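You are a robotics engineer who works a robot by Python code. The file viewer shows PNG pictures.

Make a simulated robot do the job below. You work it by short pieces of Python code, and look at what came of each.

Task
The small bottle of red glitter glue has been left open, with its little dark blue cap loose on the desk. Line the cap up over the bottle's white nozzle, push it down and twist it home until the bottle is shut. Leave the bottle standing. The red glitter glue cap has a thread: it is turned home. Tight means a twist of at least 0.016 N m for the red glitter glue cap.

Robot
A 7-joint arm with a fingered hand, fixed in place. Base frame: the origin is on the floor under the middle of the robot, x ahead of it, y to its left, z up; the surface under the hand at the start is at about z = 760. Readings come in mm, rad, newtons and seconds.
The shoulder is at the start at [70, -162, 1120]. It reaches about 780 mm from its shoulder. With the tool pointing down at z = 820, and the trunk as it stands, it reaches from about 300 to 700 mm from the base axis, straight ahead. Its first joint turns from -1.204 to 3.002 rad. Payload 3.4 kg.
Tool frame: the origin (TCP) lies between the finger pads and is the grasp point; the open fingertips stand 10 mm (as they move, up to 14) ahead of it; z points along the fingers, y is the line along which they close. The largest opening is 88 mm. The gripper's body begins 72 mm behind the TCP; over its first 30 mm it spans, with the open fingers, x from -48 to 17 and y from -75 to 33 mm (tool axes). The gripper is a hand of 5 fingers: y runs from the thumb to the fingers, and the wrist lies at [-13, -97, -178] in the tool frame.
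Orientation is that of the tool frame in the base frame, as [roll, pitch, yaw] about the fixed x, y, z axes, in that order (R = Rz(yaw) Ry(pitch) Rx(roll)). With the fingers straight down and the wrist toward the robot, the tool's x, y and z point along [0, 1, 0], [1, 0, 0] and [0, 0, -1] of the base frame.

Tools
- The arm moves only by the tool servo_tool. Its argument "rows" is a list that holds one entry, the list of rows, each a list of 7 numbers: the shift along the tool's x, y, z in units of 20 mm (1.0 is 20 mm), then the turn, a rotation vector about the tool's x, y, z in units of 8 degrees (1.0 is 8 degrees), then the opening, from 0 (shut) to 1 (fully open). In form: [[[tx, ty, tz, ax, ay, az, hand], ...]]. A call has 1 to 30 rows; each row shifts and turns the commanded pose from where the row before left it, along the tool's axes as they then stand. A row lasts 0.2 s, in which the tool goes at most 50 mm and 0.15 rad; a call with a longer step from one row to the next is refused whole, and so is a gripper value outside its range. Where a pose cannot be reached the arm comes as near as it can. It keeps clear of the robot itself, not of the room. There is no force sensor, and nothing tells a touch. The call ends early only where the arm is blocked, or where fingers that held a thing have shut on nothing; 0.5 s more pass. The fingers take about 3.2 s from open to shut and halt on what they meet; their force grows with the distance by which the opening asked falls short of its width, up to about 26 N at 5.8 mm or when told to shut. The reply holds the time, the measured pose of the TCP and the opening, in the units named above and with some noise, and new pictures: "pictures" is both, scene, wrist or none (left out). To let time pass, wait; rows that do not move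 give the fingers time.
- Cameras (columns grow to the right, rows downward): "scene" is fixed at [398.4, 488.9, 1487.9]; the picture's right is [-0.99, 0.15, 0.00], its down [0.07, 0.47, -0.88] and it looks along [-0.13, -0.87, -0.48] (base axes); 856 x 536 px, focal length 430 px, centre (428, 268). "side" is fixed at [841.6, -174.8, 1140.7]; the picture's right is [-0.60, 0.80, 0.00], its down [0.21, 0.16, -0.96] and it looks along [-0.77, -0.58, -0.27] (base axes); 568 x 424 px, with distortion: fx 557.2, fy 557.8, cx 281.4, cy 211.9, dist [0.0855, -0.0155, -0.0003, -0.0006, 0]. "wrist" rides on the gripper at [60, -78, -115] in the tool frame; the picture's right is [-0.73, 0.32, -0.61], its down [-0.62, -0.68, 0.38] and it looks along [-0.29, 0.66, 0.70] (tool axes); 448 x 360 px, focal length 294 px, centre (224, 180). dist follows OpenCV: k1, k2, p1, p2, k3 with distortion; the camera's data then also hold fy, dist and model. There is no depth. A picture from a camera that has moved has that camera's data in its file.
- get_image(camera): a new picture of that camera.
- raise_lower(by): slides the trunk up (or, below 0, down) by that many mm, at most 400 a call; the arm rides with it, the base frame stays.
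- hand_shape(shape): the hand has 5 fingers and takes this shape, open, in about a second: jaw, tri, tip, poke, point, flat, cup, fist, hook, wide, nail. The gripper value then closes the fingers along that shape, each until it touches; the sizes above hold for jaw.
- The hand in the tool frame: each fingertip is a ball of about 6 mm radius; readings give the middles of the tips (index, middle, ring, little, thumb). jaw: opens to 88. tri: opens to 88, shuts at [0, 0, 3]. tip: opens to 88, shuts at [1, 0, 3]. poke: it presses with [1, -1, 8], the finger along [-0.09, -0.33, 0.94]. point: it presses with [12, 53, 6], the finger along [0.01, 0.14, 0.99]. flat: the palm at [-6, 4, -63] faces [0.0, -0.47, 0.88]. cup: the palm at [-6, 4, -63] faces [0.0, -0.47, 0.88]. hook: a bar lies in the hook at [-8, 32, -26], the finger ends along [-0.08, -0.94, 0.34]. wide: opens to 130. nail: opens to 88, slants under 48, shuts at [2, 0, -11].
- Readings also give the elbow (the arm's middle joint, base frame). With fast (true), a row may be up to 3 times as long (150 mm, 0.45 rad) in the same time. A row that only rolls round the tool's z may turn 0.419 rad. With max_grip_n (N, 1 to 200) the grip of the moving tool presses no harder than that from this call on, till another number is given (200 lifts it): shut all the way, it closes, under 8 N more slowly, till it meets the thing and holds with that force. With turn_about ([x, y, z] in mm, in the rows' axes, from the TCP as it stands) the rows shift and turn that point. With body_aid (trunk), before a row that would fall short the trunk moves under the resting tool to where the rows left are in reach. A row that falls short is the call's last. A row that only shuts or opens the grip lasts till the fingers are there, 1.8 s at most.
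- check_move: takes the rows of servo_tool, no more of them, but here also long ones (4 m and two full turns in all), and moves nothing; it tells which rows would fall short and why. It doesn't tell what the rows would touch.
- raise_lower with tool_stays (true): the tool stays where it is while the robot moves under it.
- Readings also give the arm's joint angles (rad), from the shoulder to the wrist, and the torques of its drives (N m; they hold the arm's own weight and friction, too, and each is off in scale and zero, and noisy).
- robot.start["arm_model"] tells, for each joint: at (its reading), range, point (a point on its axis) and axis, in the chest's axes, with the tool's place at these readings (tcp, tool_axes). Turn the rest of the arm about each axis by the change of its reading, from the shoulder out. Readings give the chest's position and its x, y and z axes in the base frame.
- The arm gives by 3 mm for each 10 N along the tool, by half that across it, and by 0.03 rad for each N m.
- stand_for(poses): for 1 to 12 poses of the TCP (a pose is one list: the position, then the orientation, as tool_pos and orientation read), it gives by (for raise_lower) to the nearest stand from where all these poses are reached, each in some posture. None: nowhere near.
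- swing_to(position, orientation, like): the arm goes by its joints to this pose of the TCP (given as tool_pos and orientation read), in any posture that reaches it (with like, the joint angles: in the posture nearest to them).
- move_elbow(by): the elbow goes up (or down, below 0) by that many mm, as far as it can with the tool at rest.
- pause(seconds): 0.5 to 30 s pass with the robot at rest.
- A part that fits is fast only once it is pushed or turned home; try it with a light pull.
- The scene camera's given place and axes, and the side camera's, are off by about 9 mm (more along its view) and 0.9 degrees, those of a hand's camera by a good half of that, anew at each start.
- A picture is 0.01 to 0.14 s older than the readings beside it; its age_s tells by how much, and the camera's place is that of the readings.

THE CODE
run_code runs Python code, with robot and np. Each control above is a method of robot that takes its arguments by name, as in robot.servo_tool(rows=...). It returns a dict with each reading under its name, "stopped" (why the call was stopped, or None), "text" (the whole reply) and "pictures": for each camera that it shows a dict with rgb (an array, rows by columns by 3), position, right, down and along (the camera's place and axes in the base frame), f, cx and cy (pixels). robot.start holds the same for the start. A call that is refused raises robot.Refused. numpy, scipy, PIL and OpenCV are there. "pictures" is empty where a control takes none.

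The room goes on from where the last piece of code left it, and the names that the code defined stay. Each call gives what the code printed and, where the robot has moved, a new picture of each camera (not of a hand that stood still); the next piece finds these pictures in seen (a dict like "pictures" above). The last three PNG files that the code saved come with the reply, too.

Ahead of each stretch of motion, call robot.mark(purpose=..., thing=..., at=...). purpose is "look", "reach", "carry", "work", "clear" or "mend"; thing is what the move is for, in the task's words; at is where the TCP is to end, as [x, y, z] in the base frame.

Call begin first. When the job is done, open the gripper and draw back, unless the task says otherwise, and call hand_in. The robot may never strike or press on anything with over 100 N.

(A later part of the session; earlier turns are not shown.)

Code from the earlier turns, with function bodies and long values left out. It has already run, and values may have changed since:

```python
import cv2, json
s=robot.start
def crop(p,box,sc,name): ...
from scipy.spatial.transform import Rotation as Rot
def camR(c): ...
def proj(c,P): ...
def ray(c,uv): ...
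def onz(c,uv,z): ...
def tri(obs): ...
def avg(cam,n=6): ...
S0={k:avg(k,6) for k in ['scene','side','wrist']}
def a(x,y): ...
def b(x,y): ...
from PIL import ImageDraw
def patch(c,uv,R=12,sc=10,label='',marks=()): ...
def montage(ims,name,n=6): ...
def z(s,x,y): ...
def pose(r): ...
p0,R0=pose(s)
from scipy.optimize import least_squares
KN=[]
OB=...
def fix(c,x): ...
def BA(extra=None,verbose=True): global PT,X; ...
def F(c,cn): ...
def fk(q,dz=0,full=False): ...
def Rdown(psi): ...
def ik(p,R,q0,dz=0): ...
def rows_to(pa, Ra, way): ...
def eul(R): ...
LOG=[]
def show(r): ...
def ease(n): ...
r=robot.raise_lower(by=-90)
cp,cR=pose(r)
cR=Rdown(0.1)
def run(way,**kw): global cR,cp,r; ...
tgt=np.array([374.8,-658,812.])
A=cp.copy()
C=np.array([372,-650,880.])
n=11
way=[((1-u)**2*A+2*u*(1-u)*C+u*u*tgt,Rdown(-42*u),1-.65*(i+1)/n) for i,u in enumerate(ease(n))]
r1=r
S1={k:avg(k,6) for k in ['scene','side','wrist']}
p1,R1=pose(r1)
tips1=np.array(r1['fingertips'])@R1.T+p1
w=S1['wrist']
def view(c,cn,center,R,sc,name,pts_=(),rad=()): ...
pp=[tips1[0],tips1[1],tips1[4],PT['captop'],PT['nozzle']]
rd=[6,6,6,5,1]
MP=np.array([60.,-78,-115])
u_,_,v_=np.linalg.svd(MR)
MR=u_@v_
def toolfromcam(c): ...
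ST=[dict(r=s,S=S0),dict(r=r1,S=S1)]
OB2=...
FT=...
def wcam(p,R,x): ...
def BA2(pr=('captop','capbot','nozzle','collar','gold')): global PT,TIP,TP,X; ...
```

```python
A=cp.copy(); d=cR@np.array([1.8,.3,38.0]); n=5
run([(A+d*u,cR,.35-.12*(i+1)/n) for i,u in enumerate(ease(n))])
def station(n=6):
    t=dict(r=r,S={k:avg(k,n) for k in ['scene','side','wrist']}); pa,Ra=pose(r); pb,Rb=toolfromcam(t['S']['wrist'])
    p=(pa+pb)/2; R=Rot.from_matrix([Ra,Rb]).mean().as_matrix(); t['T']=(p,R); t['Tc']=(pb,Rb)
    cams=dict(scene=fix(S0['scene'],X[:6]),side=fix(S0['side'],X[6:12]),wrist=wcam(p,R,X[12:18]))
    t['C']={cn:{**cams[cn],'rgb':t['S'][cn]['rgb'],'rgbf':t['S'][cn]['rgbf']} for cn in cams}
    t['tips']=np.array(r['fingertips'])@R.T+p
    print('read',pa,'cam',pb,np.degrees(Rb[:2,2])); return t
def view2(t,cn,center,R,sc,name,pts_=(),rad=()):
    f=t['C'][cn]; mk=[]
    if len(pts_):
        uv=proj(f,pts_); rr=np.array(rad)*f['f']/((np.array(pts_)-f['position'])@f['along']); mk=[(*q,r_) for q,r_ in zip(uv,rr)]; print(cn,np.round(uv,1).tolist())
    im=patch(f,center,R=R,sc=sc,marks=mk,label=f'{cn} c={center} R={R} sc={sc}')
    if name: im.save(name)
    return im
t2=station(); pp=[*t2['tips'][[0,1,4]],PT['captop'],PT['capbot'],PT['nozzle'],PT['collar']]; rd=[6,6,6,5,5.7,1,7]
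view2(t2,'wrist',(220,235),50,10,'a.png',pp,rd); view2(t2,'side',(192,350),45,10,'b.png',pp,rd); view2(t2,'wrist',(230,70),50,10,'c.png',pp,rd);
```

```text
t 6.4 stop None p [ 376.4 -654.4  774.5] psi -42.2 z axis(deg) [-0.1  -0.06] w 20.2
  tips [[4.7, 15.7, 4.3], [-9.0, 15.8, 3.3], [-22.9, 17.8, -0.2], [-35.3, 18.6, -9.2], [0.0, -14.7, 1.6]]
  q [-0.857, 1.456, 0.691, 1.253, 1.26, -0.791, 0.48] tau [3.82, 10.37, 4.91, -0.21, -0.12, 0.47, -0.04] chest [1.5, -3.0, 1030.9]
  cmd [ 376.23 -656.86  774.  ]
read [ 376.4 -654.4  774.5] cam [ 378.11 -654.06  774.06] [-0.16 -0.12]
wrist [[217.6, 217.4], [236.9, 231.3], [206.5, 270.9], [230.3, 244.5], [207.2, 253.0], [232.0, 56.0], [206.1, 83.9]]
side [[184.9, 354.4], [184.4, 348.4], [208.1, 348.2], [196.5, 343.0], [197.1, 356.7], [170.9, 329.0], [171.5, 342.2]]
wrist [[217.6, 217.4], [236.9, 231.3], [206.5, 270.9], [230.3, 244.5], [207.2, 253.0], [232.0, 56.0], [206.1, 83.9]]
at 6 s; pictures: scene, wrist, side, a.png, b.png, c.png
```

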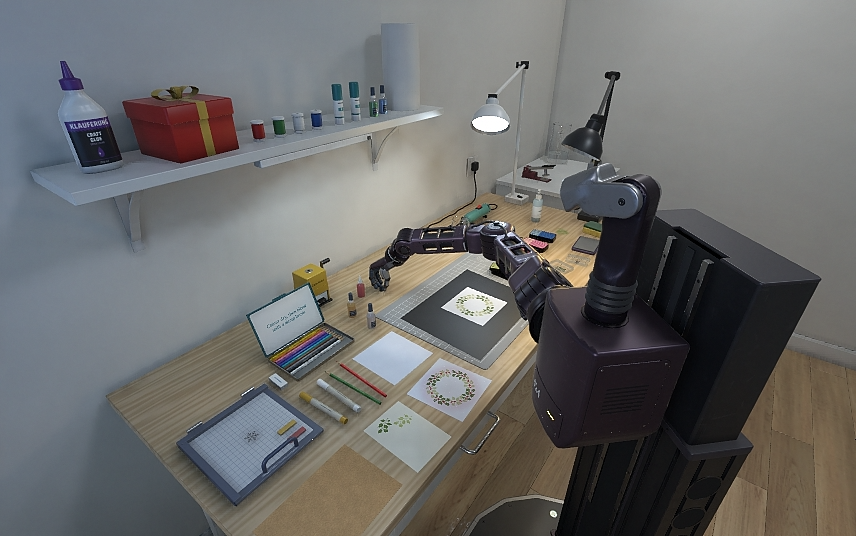

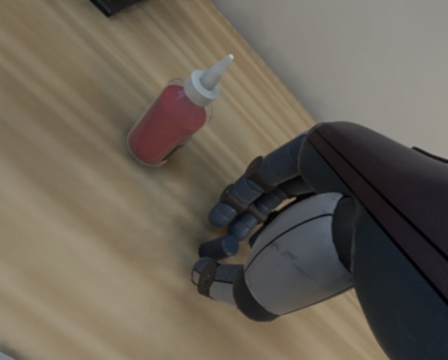

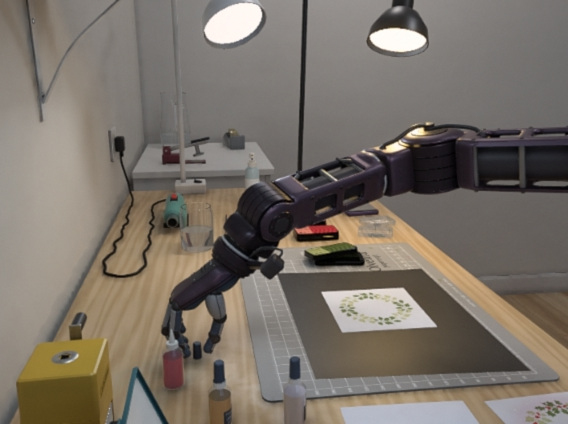

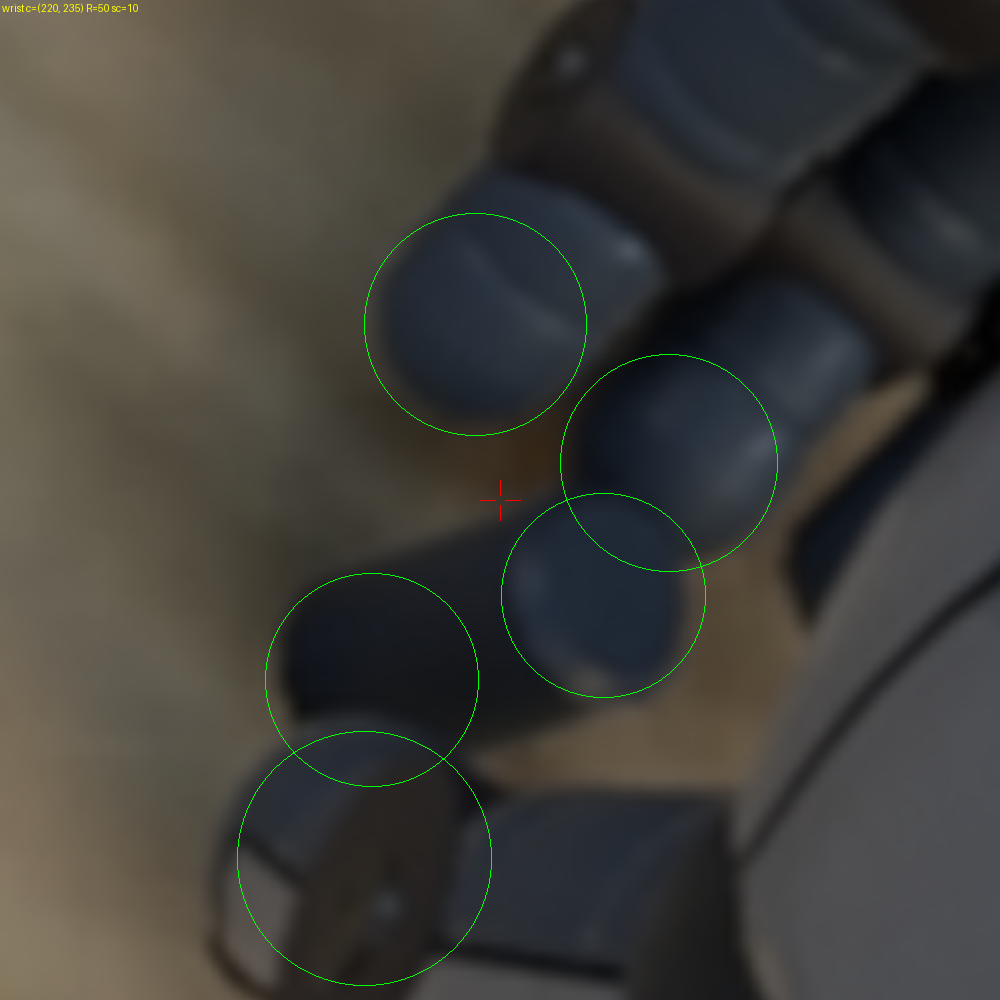

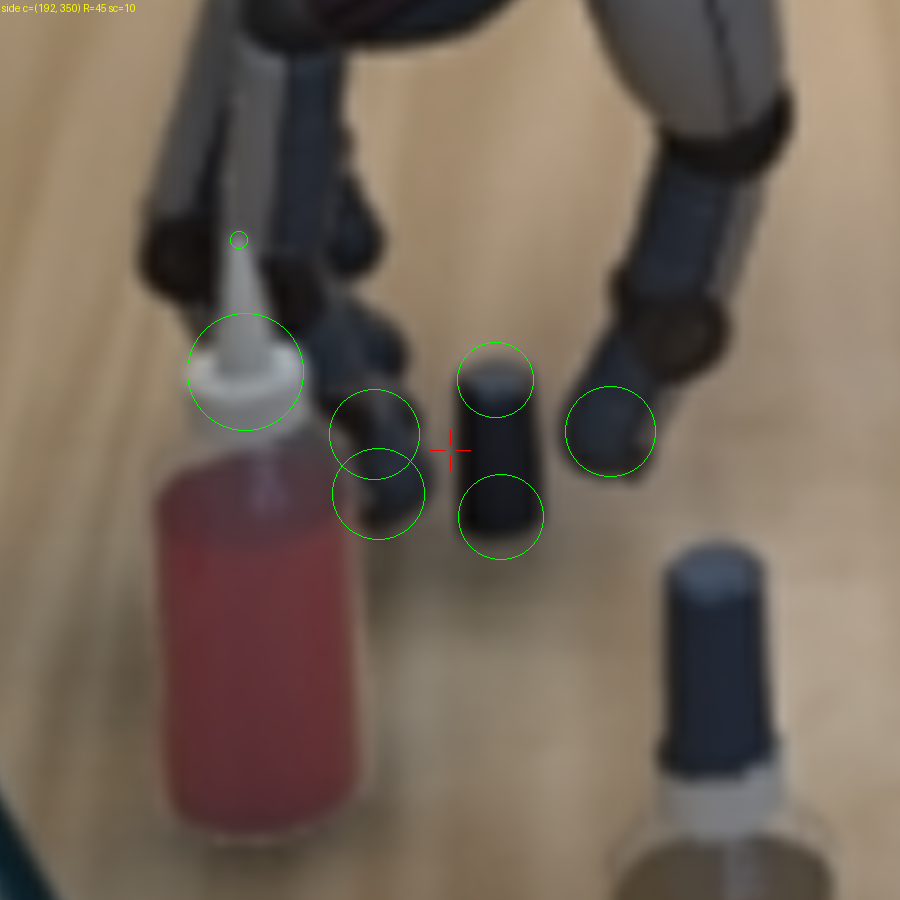

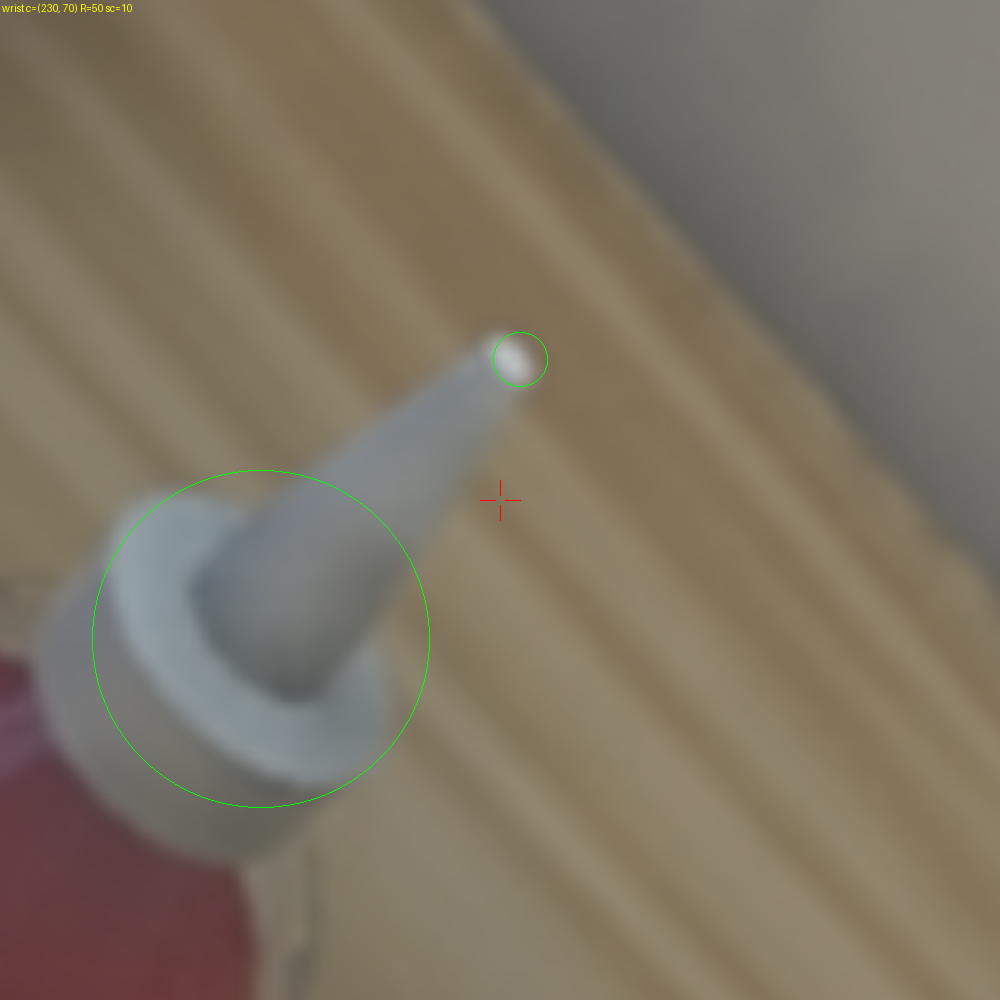

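```python
ST.append(t2)
OB2+=[('captop',2,'wrist',(229.6,244.9),.5),('nozzle',2,'wrist',(231.2,56.2),.4),('collar',2,'wrist',(205.0,83.8),.5)]
FT+=[(2,0,'wrist',(218.5,216.3),.7),(2,1,'wrist',(237.3,230.5),.8),(2,4,'wrist',(205.6,269.3),1),(2,0,'side',(185.9,353.2),.4),(2,4,'side',(207.9,348.3),.4)]
BA2()
robot.mark(purpose='reach',thing='little dark blue cap',at=[377,-654,774])
run([(cp,cR,0),(cp,cR,0)],max_grip_n=7)
t3=station(); pp=[*t3['tips'][[0,1,4]],PT['captop'],PT['capbot'],PT['nozzle'],PT['collar']]
view2(t3,'wrist',(220,235),50,10,'a.png',pp,rd); view2(t3,'side',(192,350),45,10,'b.png',pp,rd);
```

```text
cost 28.840499611163754 desk [759.96 762.44]
[ 0.94 -0.35  2.22] [ 1.17 -0.    0.16]
[ 3.06 -2.44 -6.8 ] [-0.   -0.2  -0.14]
[ 1.97 -3.95  1.24] [-0.    0.13  0.01]
captop [ 375.32 -656.5   779.77] in tool [-2.89  0.13 -5.3 ]
capbot [ 375.32 -656.51  759.94] in tool [-2.84  0.15 14.53]
nozzle [ 437.83 -633.73  833.34] in tool [ 55.79  31.16 -59.04]
collar [ 437.86 -633.72  816.09] in tool [ 55.87  31.19 -41.8 ]
gold [ 463.22 -533.85  836.88] in tool [146.88 -17.03 -62.79]
st 0 [ 318.07 -446.18  993.91] [ 317.9 -447.2  994.4] [ 318.02 -445.31  993.65] [0.01 0.06]
st 1 [ 375.   -655.43  812.76] [ 374.9 -655.7  812.7] [ 375.08 -655.05  812.99] [-0.06 -0.11]
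st 2 [ 377.15 -654.28  774.46] [ 376.4 -654.4  774.5] [ 378.11 -654.06  774.06] [-0.13 -0.09]
{(0, 0): [5.2, 49.3, 2.9], (0, 1): [-9.3, 50.2, 3.9], (0, 2): [-23.2, 50.1, -0.1], (0, 4): [1.0, -49.6, 1.7], (1, 0): [4.9, 21.2, 2.4], (1, 1): [-8.8, 20.9, 3.1], (1, 4): [0.4, -21.9, 2.6], (2, 0): [4.8, 15.4, 3.5], (2, 1): [-9.0, 16.0, 3.2], (2, 4): [0.3, -14.3, 1.9]}
[('lid1', 0, 'scene', [0.0, -1.2]), ('tip1', 0, 'side', [0.0, -0.8]), ('tip4', 0, 'side', [0.3, -0.6]), ('tip0', 0, 'wrist', [-0.6, 0.7]), ('tip2', 0, 'wrist', [-0.7, 0.8]), ('tip0', 1, 'wrist', [0.2, -0.5]), ('tip0', 2, 'wrist', [-0.4, 0.7]), ('tip0', 2, 'side', [-0.6, 0.2])]
t 8.4 stop None p [ 376.6 -654.4  774.9] psi -42.2 z axis(deg) [-0.01 -0.15] w 1.8
  tips [[5.2, 3.4, 3.0], [-9.5, 10.4, 3.7], [-22.6, 1.1, -0.4], [-35.6, 2.3, -10.0], [0.4, -7.3, 1.1]]
  q [-0.857, 1.456, 0.693, 1.253, 1.26, -0.791, 0.478] tau [4.03, 9.91, 4.78, 0.02, -0.2, 0.27, -0.06] chest [1.5, -2.9, 1030.9]
  cmd [ 376.23 -656.86  774.  ]
read [ 376.6 -654.4  774.9] cam [ 378.22 -654.1   774.41] [-0.13 -0.14]
wrist [[210.2, 234.2], [234.1, 239.6], [211.9, 256.4], [229.6, 245.2], [206.8, 253.5], [231.1, 57.0], [205.2, 84.8]]
side [[194.5, 352.1], [188.7, 347.6], [202.5, 348.1], [196.6, 343.1], [197.2, 356.7], [170.9, 329.0], [171.6, 342.2]]
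at 8 s; pictures: scene, wrist, side, a.png, b.png
```

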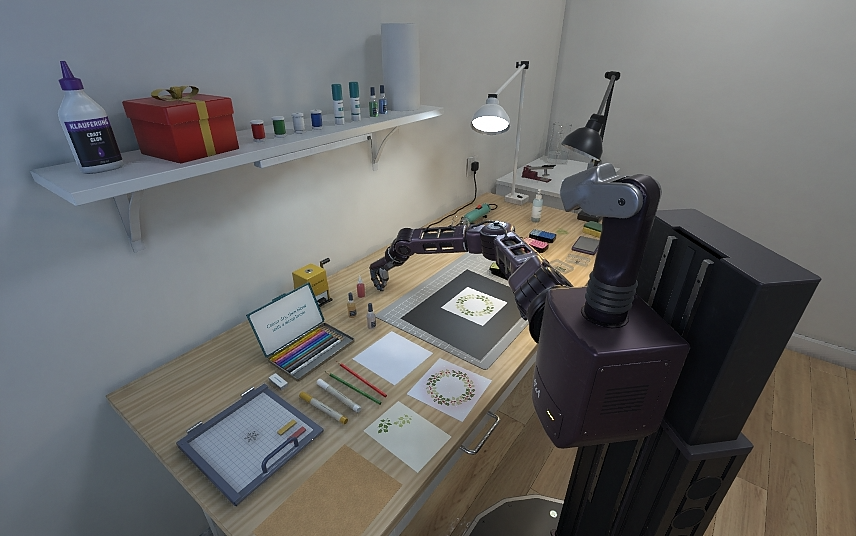

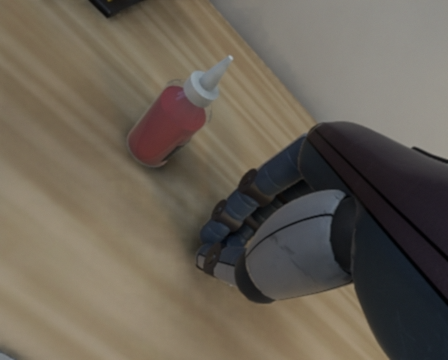

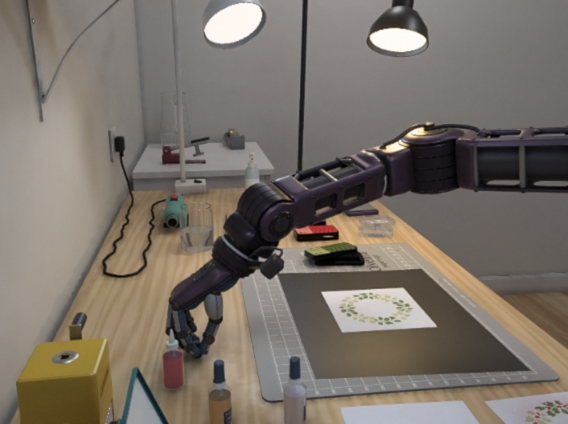

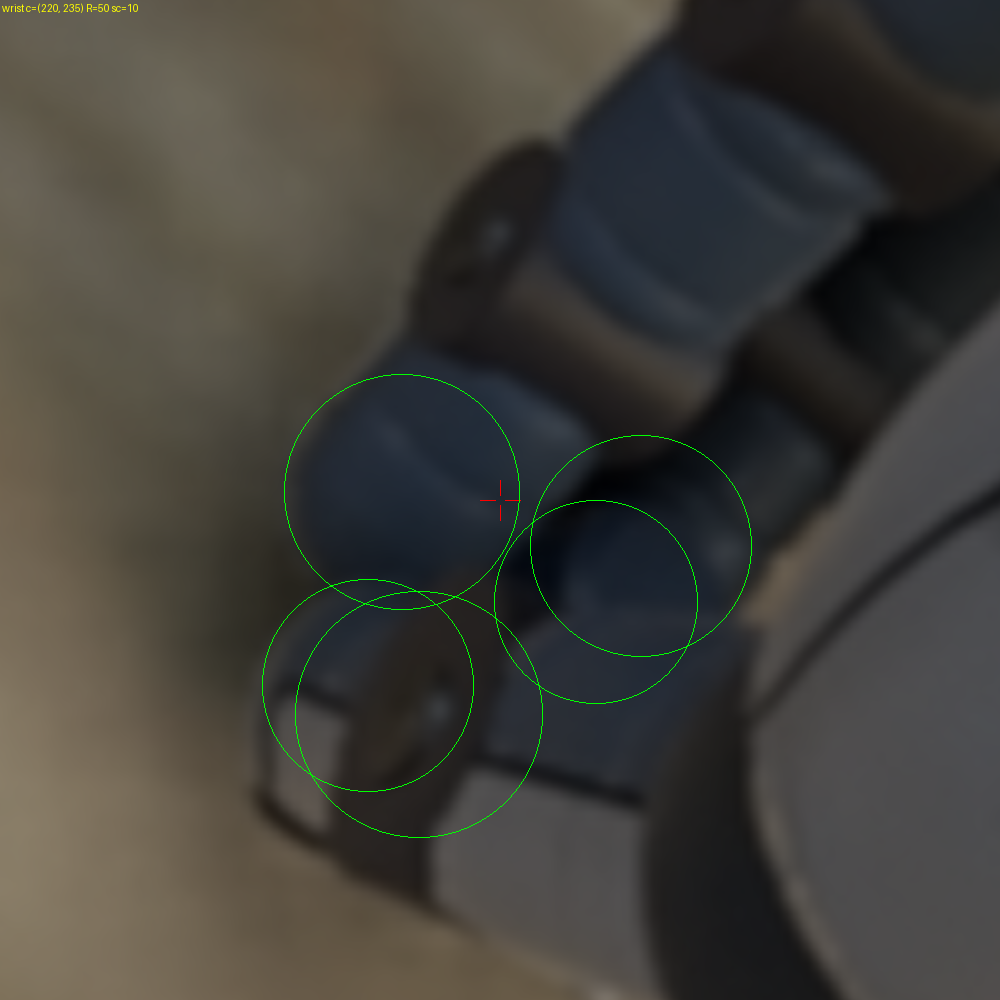

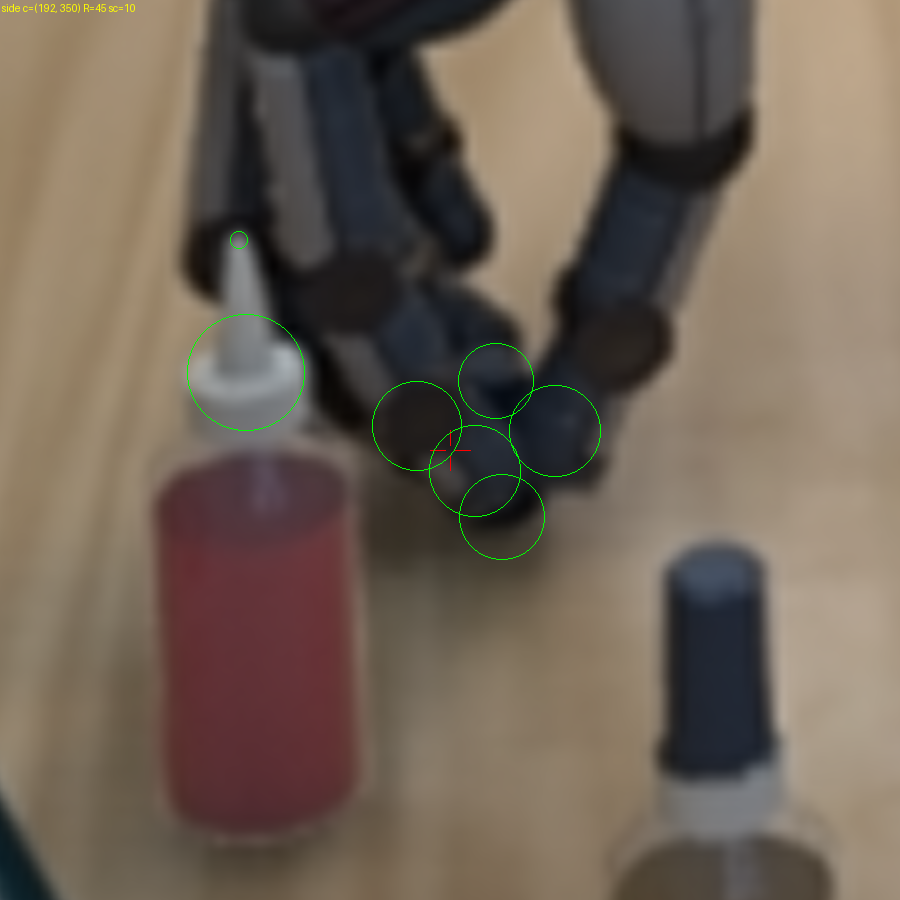

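```python
def bright(c,g=.5,hi=140):
    o=dict(c); o['rgbf']=255*np.clip(c['rgbf']/hi,0,1)**g; return o
sd3=avg('side',16); wr3=avg('wrist',16); sc3=avg('scene',12)
montage([patch(bright(t2['C']['side'],.7),(197,349),R=20,sc=18),patch(bright(sd3,.7),(197,349),R=20,sc=18)],'a.png',2)
montage([patch(bright(t2['C']['wrist'],.8,100),(225,245),R=30,sc=12),patch(bright(wr3,.8,100),(225,245),R=30,sc=12)],'b.png',2)
montage([patch(bright(t2['C']['scene'],.7,220),(381,286),R=14,sc=25),patch(bright(sc3,.7,220),(381,286),R=14,sc=25)],'c.png',2)
```

```text
at 8 s; pictures: a.png, b.png, c.png
```

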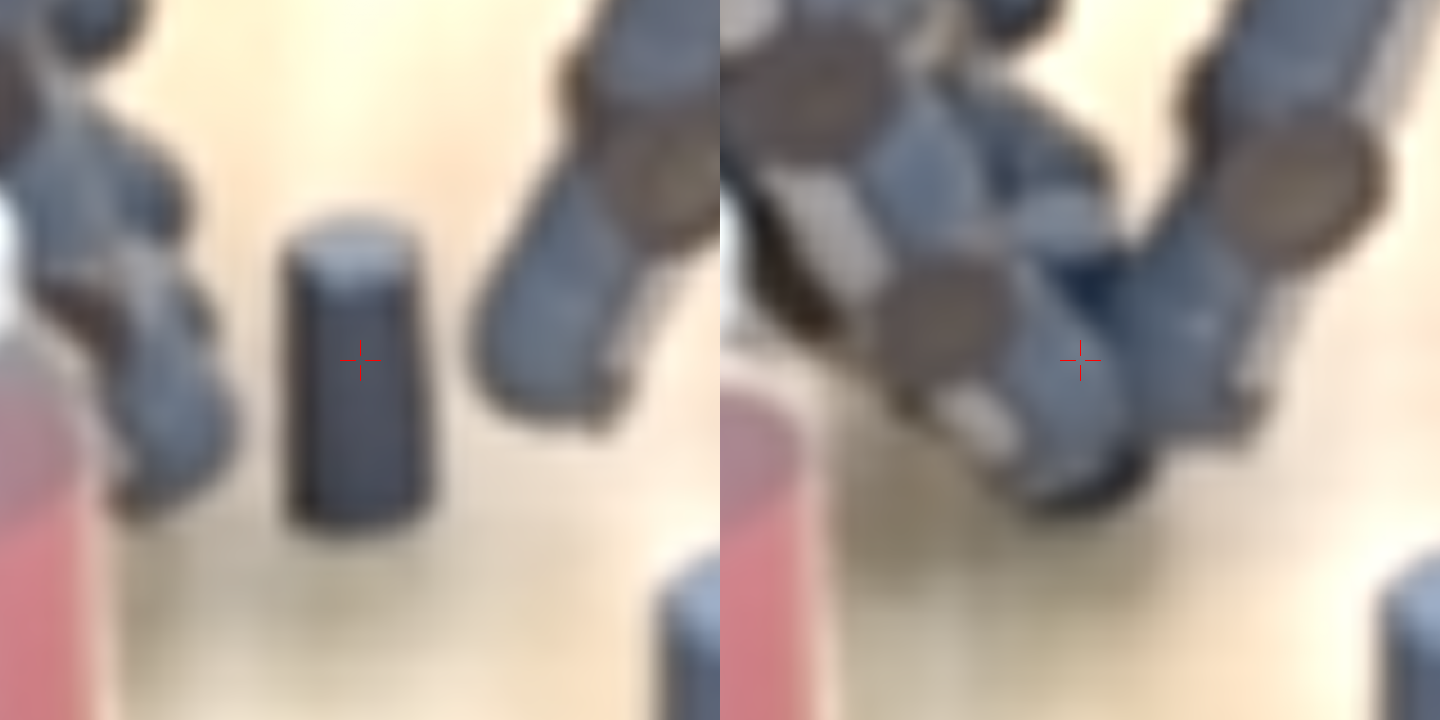

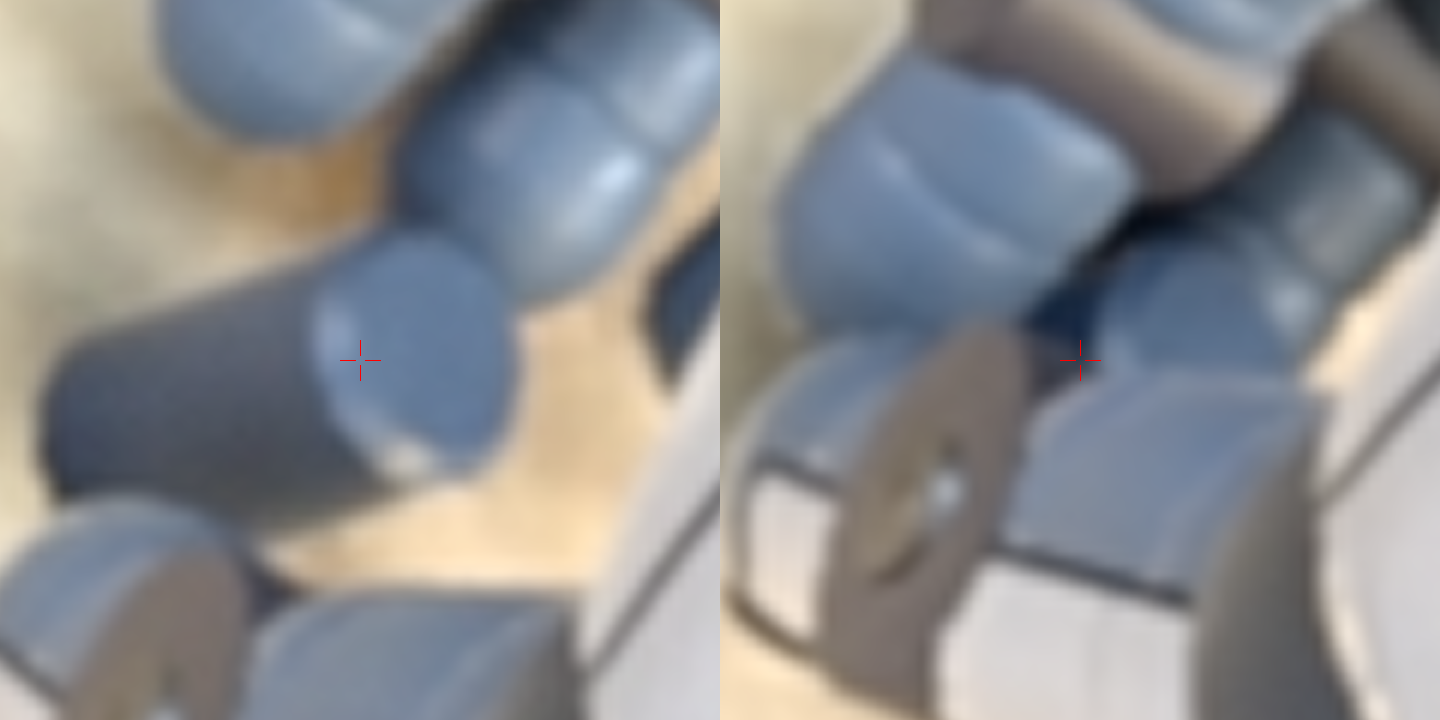

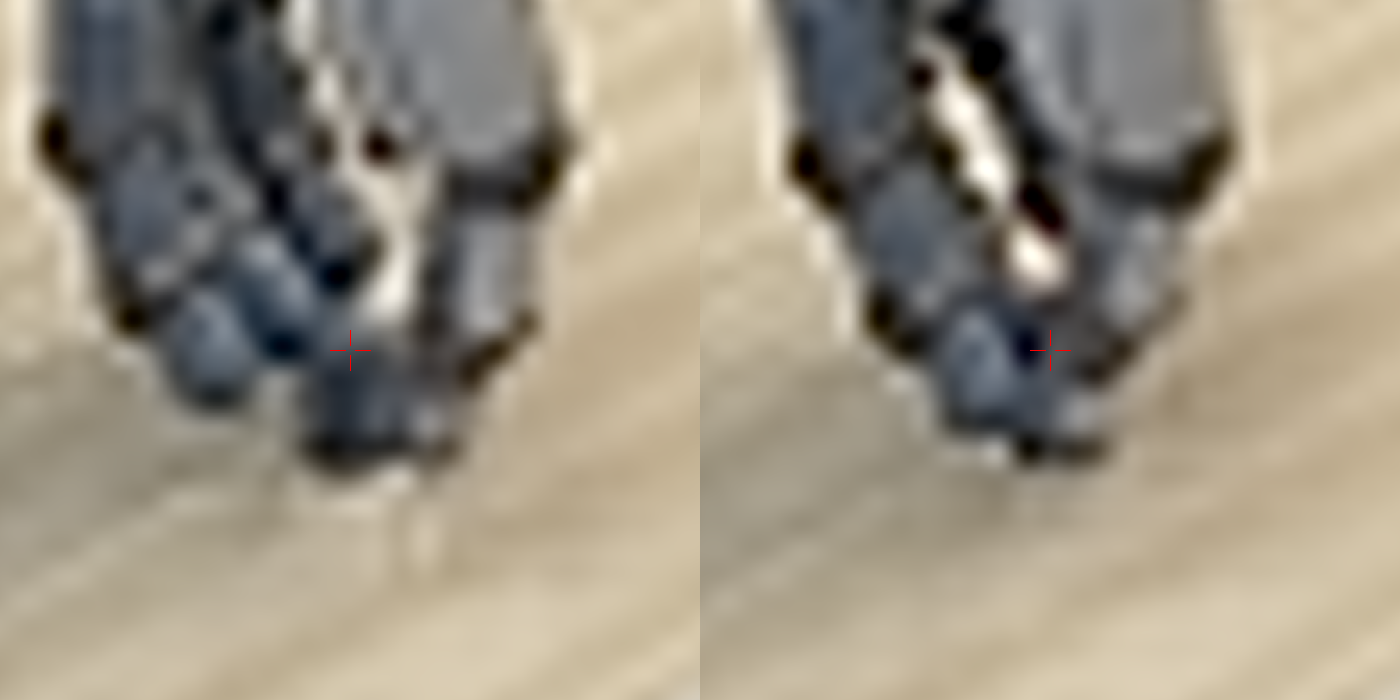

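```python
C2=ST[2]['C']; p2,R2=TP[2]
top,e=tri([(C2['wrist'],np.array([229.6+4.8,244.9+.2])),(C2['side'],proj(C2['side'],PT['captop'])[0]+[-.7,-1.8])]); print(R2.T@(top-p2),e)
def circ(c,ax,rad,n=60):
    ax=ax/np.linalg.norm(ax); e1=np.cross(ax,[1,0,0.]); e1/=np.linalg.norm(e1); e2=np.cross(ax,e1); t=np.linspace(0,2*np.pi,n)
    return c+rad*(np.outer(np.cos(t),e1)+np.outer(np.sin(t),e2))
def drawc(im,cam,center,R,sc,curves,col=(255,0,0)):
    d=ImageDraw.Draw(im)
    for cv in curves:
        uv=(proj(cam,cv)-center+R)*sc; d.line([tuple(q) for q in uv],fill=col)
    return im
def capcurves(top,ax): return [circ(top,ax,4.2),circ(top-ax*.9,ax,4.9),circ(top-ax*20,ax,5.6)]
up=np.array([0,0,1.]); tl=R2@np.array([-.16,.055,-1]); tl/=np.linalg.norm(tl)
ims=[]
for img,T_,ax in [(t2['C']['wrist'],PT['captop'],up),(wr3,top,up),(wr3,top,tl)]:
    ims.append(drawc(patch(bright(img,1,80),(230,245),R=16,sc=16),C2['wrist'],(230,245),16,16,capcurves(T_,ax)))
for img,T_,ax in [(t2['C']['side'],PT['captop'],up),(sd3,top,up),(sd3,top,tl)]:
    ims.append(drawc(patch(bright(img,.7),(197,349),R=16,sc=16),C2['side'],(197,349),16,16,capcurves(T_,ax)))
montage(ims,'a.png',3)
```

```text
[-4.75  0.77 -6.85] [array([ 0.3, -0.2]), array([0.1, 0.1])]
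at 8 s; pictures: a.png
```

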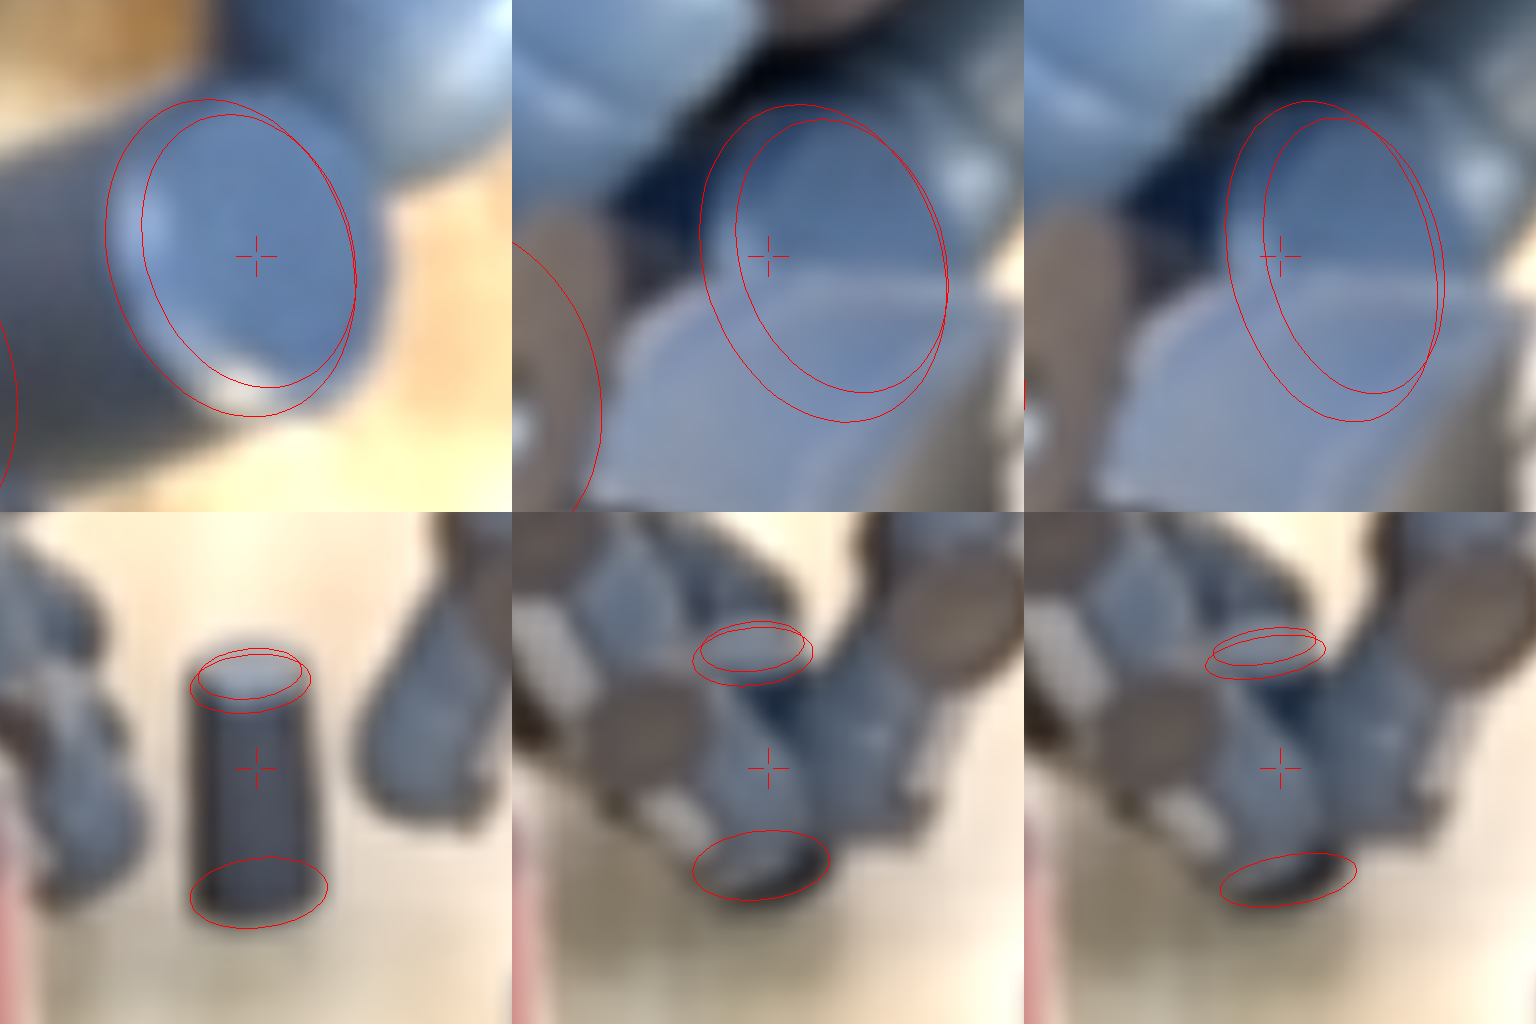

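```python
wr3=avg('wrist',30)
def stretch(c,box,mode):
    f=c['rgbf']; 
    if mode=='blue': g=cv2.GaussianBlur(((f[...,2]-f[...,0])/(f.sum(2)+5)).astype(np.float32),(0,0),.5); lo,hi=0.05,.26
    elif mode=='lum': g=f.mean(2); lo,hi=10,50
    else:
        l=np.log(f.mean(2)+3).astype(np.float32); g=np.hypot(cv2.Sobel(l,-1,1,0),cv2.Sobel(l,-1,0,1)); lo,hi=0,.9
    return dict(rgbf=np.repeat((255*np.clip((g-lo)/(hi-lo),0,1))[...,None],3,2))
montage([patch(stretch(im,None,m),(230,245),R=20,sc=12) for im in (t2['C']['wrist'],wr3) for m in('blue','lum','grad')],'a.png',3)
```

```text
at 8 s; pictures: a.png
```

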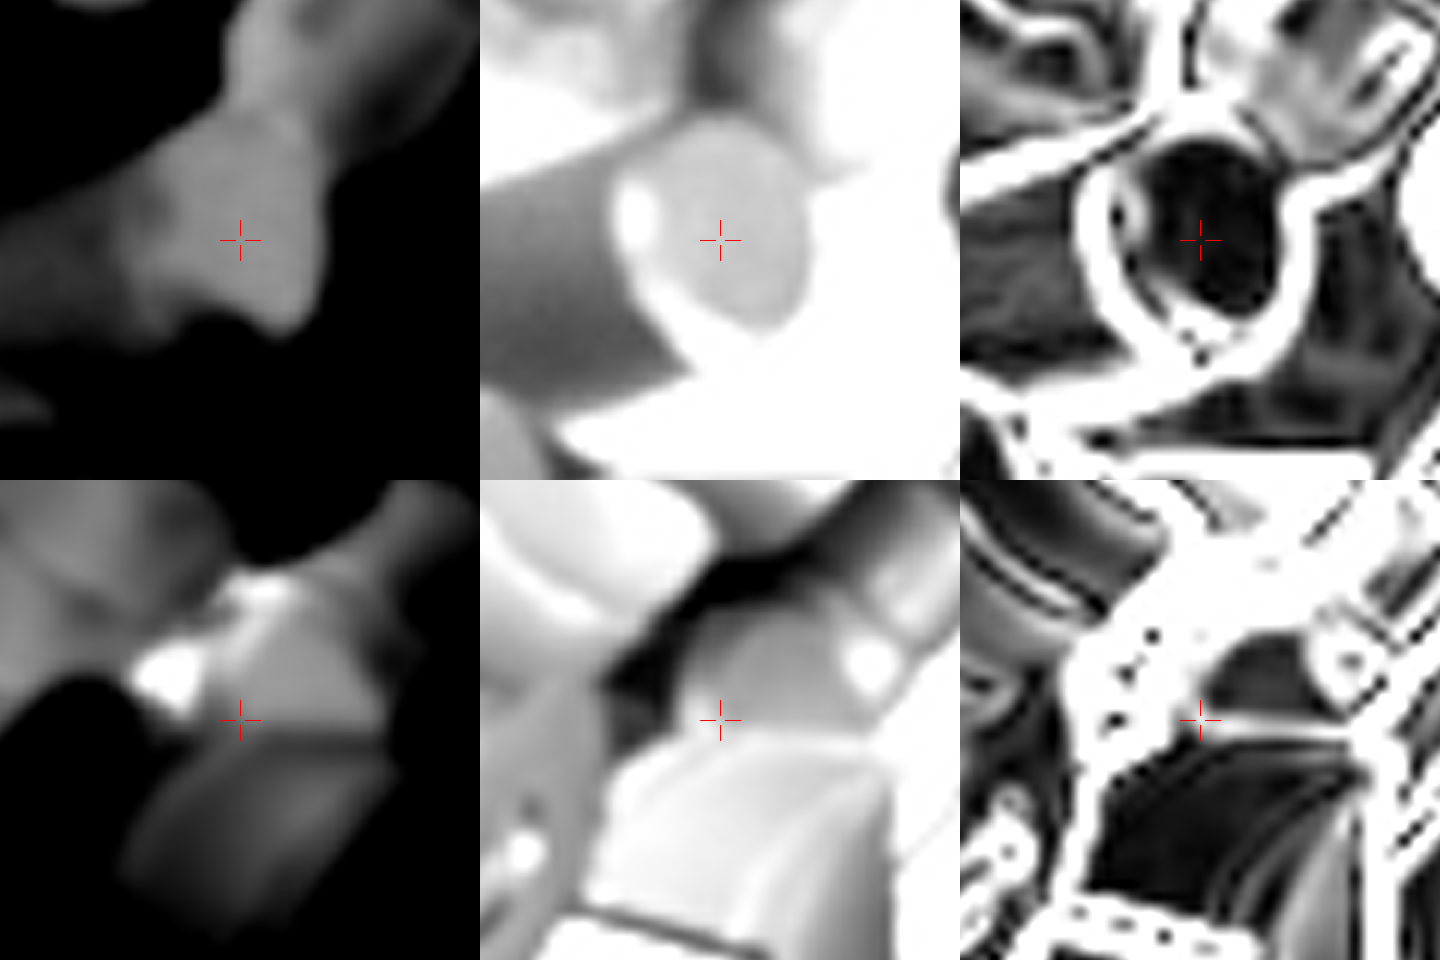

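```python
off=np.array([.6,2.6,.6]); capb=np.array([-4.6,-.2,13.1]); capax=np.array([.02,-.05,1.])
def Q(a):
    a=a/np.linalg.norm(a); v=np.cross(a,[0,0,1.]); n=np.linalg.norm(v)
    return np.eye(3) if n<1e-9 else Rot.from_rotvec(v/n*np.arcsin(n)).as_matrix()
NZ=PT['nozzle'].copy(); CZ=PT['collar'][2]
Rt=Rdown(-10)@Q(capax); tgt=NZ+[0,0,5]-Rt@capb-off
robot.mark(purpose='carry',thing='little dark blue cap',at=[float(v) for v in np.round(tgt+off-[0,0,22])])
A=cp.copy(); B=A+[0,0,70]; C=np.array([A[0]+15,A[1]+6,tgt[2]+18]); n=11
way=[((1-u)**3*A+3*u*(1-u)**2*B+3*u*u*(1-u)*C+u**3*tgt,Rdown(-42+32*u)@Q(capax*[u,u,1]),0) for u in ease(n)]
print(np.array([w[0] for w in way])); print(robot.check_move(rows=rows_to(cp,cR,way))['text'])
run(way)
def look(t,sc_=True):
    p,R=t['T']; a=capax/np.linalg.norm(capax); top=p+R@(capb-20*a); cv=capcurves(top,-R@a)
    bt=[circ(NZ,up,1),circ(np.r_[NZ[:2],CZ],up,7),circ(np.r_[NZ[:2],760],up,11)]
    ims=[]
    for cn,Rr,sc in[('wrist',40,10),('side',25,16),('scene',16,25)]:
        c=t['C'][cn]; cen=np.round(proj(c,p+R@capb)[0]); im=patch(bright(c,.7,200),cen,R=Rr,sc=sc,label=f'{cn} c={cen} R={Rr} sc={sc}'); im2=im.copy()
        drawc(im2,c,cen,Rr,sc,cv); drawc(im2,c,cen,Rr,sc,bt,(0,255,0)); montage([im,im2],{'wrist':'a','side':'b','scene':'c'}[cn]+'.png',2)
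    print('cap bottom',p+R@capb,'axis',np.degrees((R@a)[:2]),'nozzle',NZ,CZ)
t4=station(10); look(t4)
```

```text
[[ 376.25 -656.85  778.82]
 [ 376.58 -656.72  791.27]
 [ 377.83 -656.22  807.83]
 [ 380.74 -655.04  824.92]
 [ 385.95 -652.91  839.58]
 [ 393.75 -649.7   849.94]
 [ 403.86 -645.52  855.32]
 [ 415.25 -640.79  856.31]
 [ 426.2  -636.24  854.47]
 [ 434.43 -632.8   851.93]
 [ 437.62 -631.46  850.74]]
every row is in reach
fingertips at the last pose, as now bent (base frame): [[441.0, -626.0, 849.0], [446.0, -642.0, 848.0], [434.0, -653.0, 852.0], [434.0, -666.0, 862.0], [431.0, -628.0, 849.0]]
t 11.1 stop None p [ 437.8 -630.4  850.9] psi -9.9 z axis(deg) [ 2.42 -1.65] w 2.4
  tips [[3.8, 3.7, 2.3], [-9.9, 8.8, 3.5], [-22.6, 1.1, -0.4], [-35.6, 2.3, -10.0], [-0.4, -7.4, 1.9]]
  q [-0.824, 1.656, 0.691, 1.019, 1.944, -0.831, -0.442] tau [5.57, 10.82, 4.44, -0.65, 0.16, 0.51, -0.08] chest [1.6, -3.0, 1030.9]
  cmd [ 437.62 -631.46  850.74]
read [ 437.8 -630.4  850.9] cam [ 438.54 -629.37  851.03] [ 2.58 -1.79]
cap bottom [ 437.75 -634.77  837.97] axis [-0.12 -0.1 ] nozzle [ 437.83 -633.73  833.34] 816.0939499171254
at 11 s; pictures: scene, wrist, side, a.png, b.png, c.png
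```

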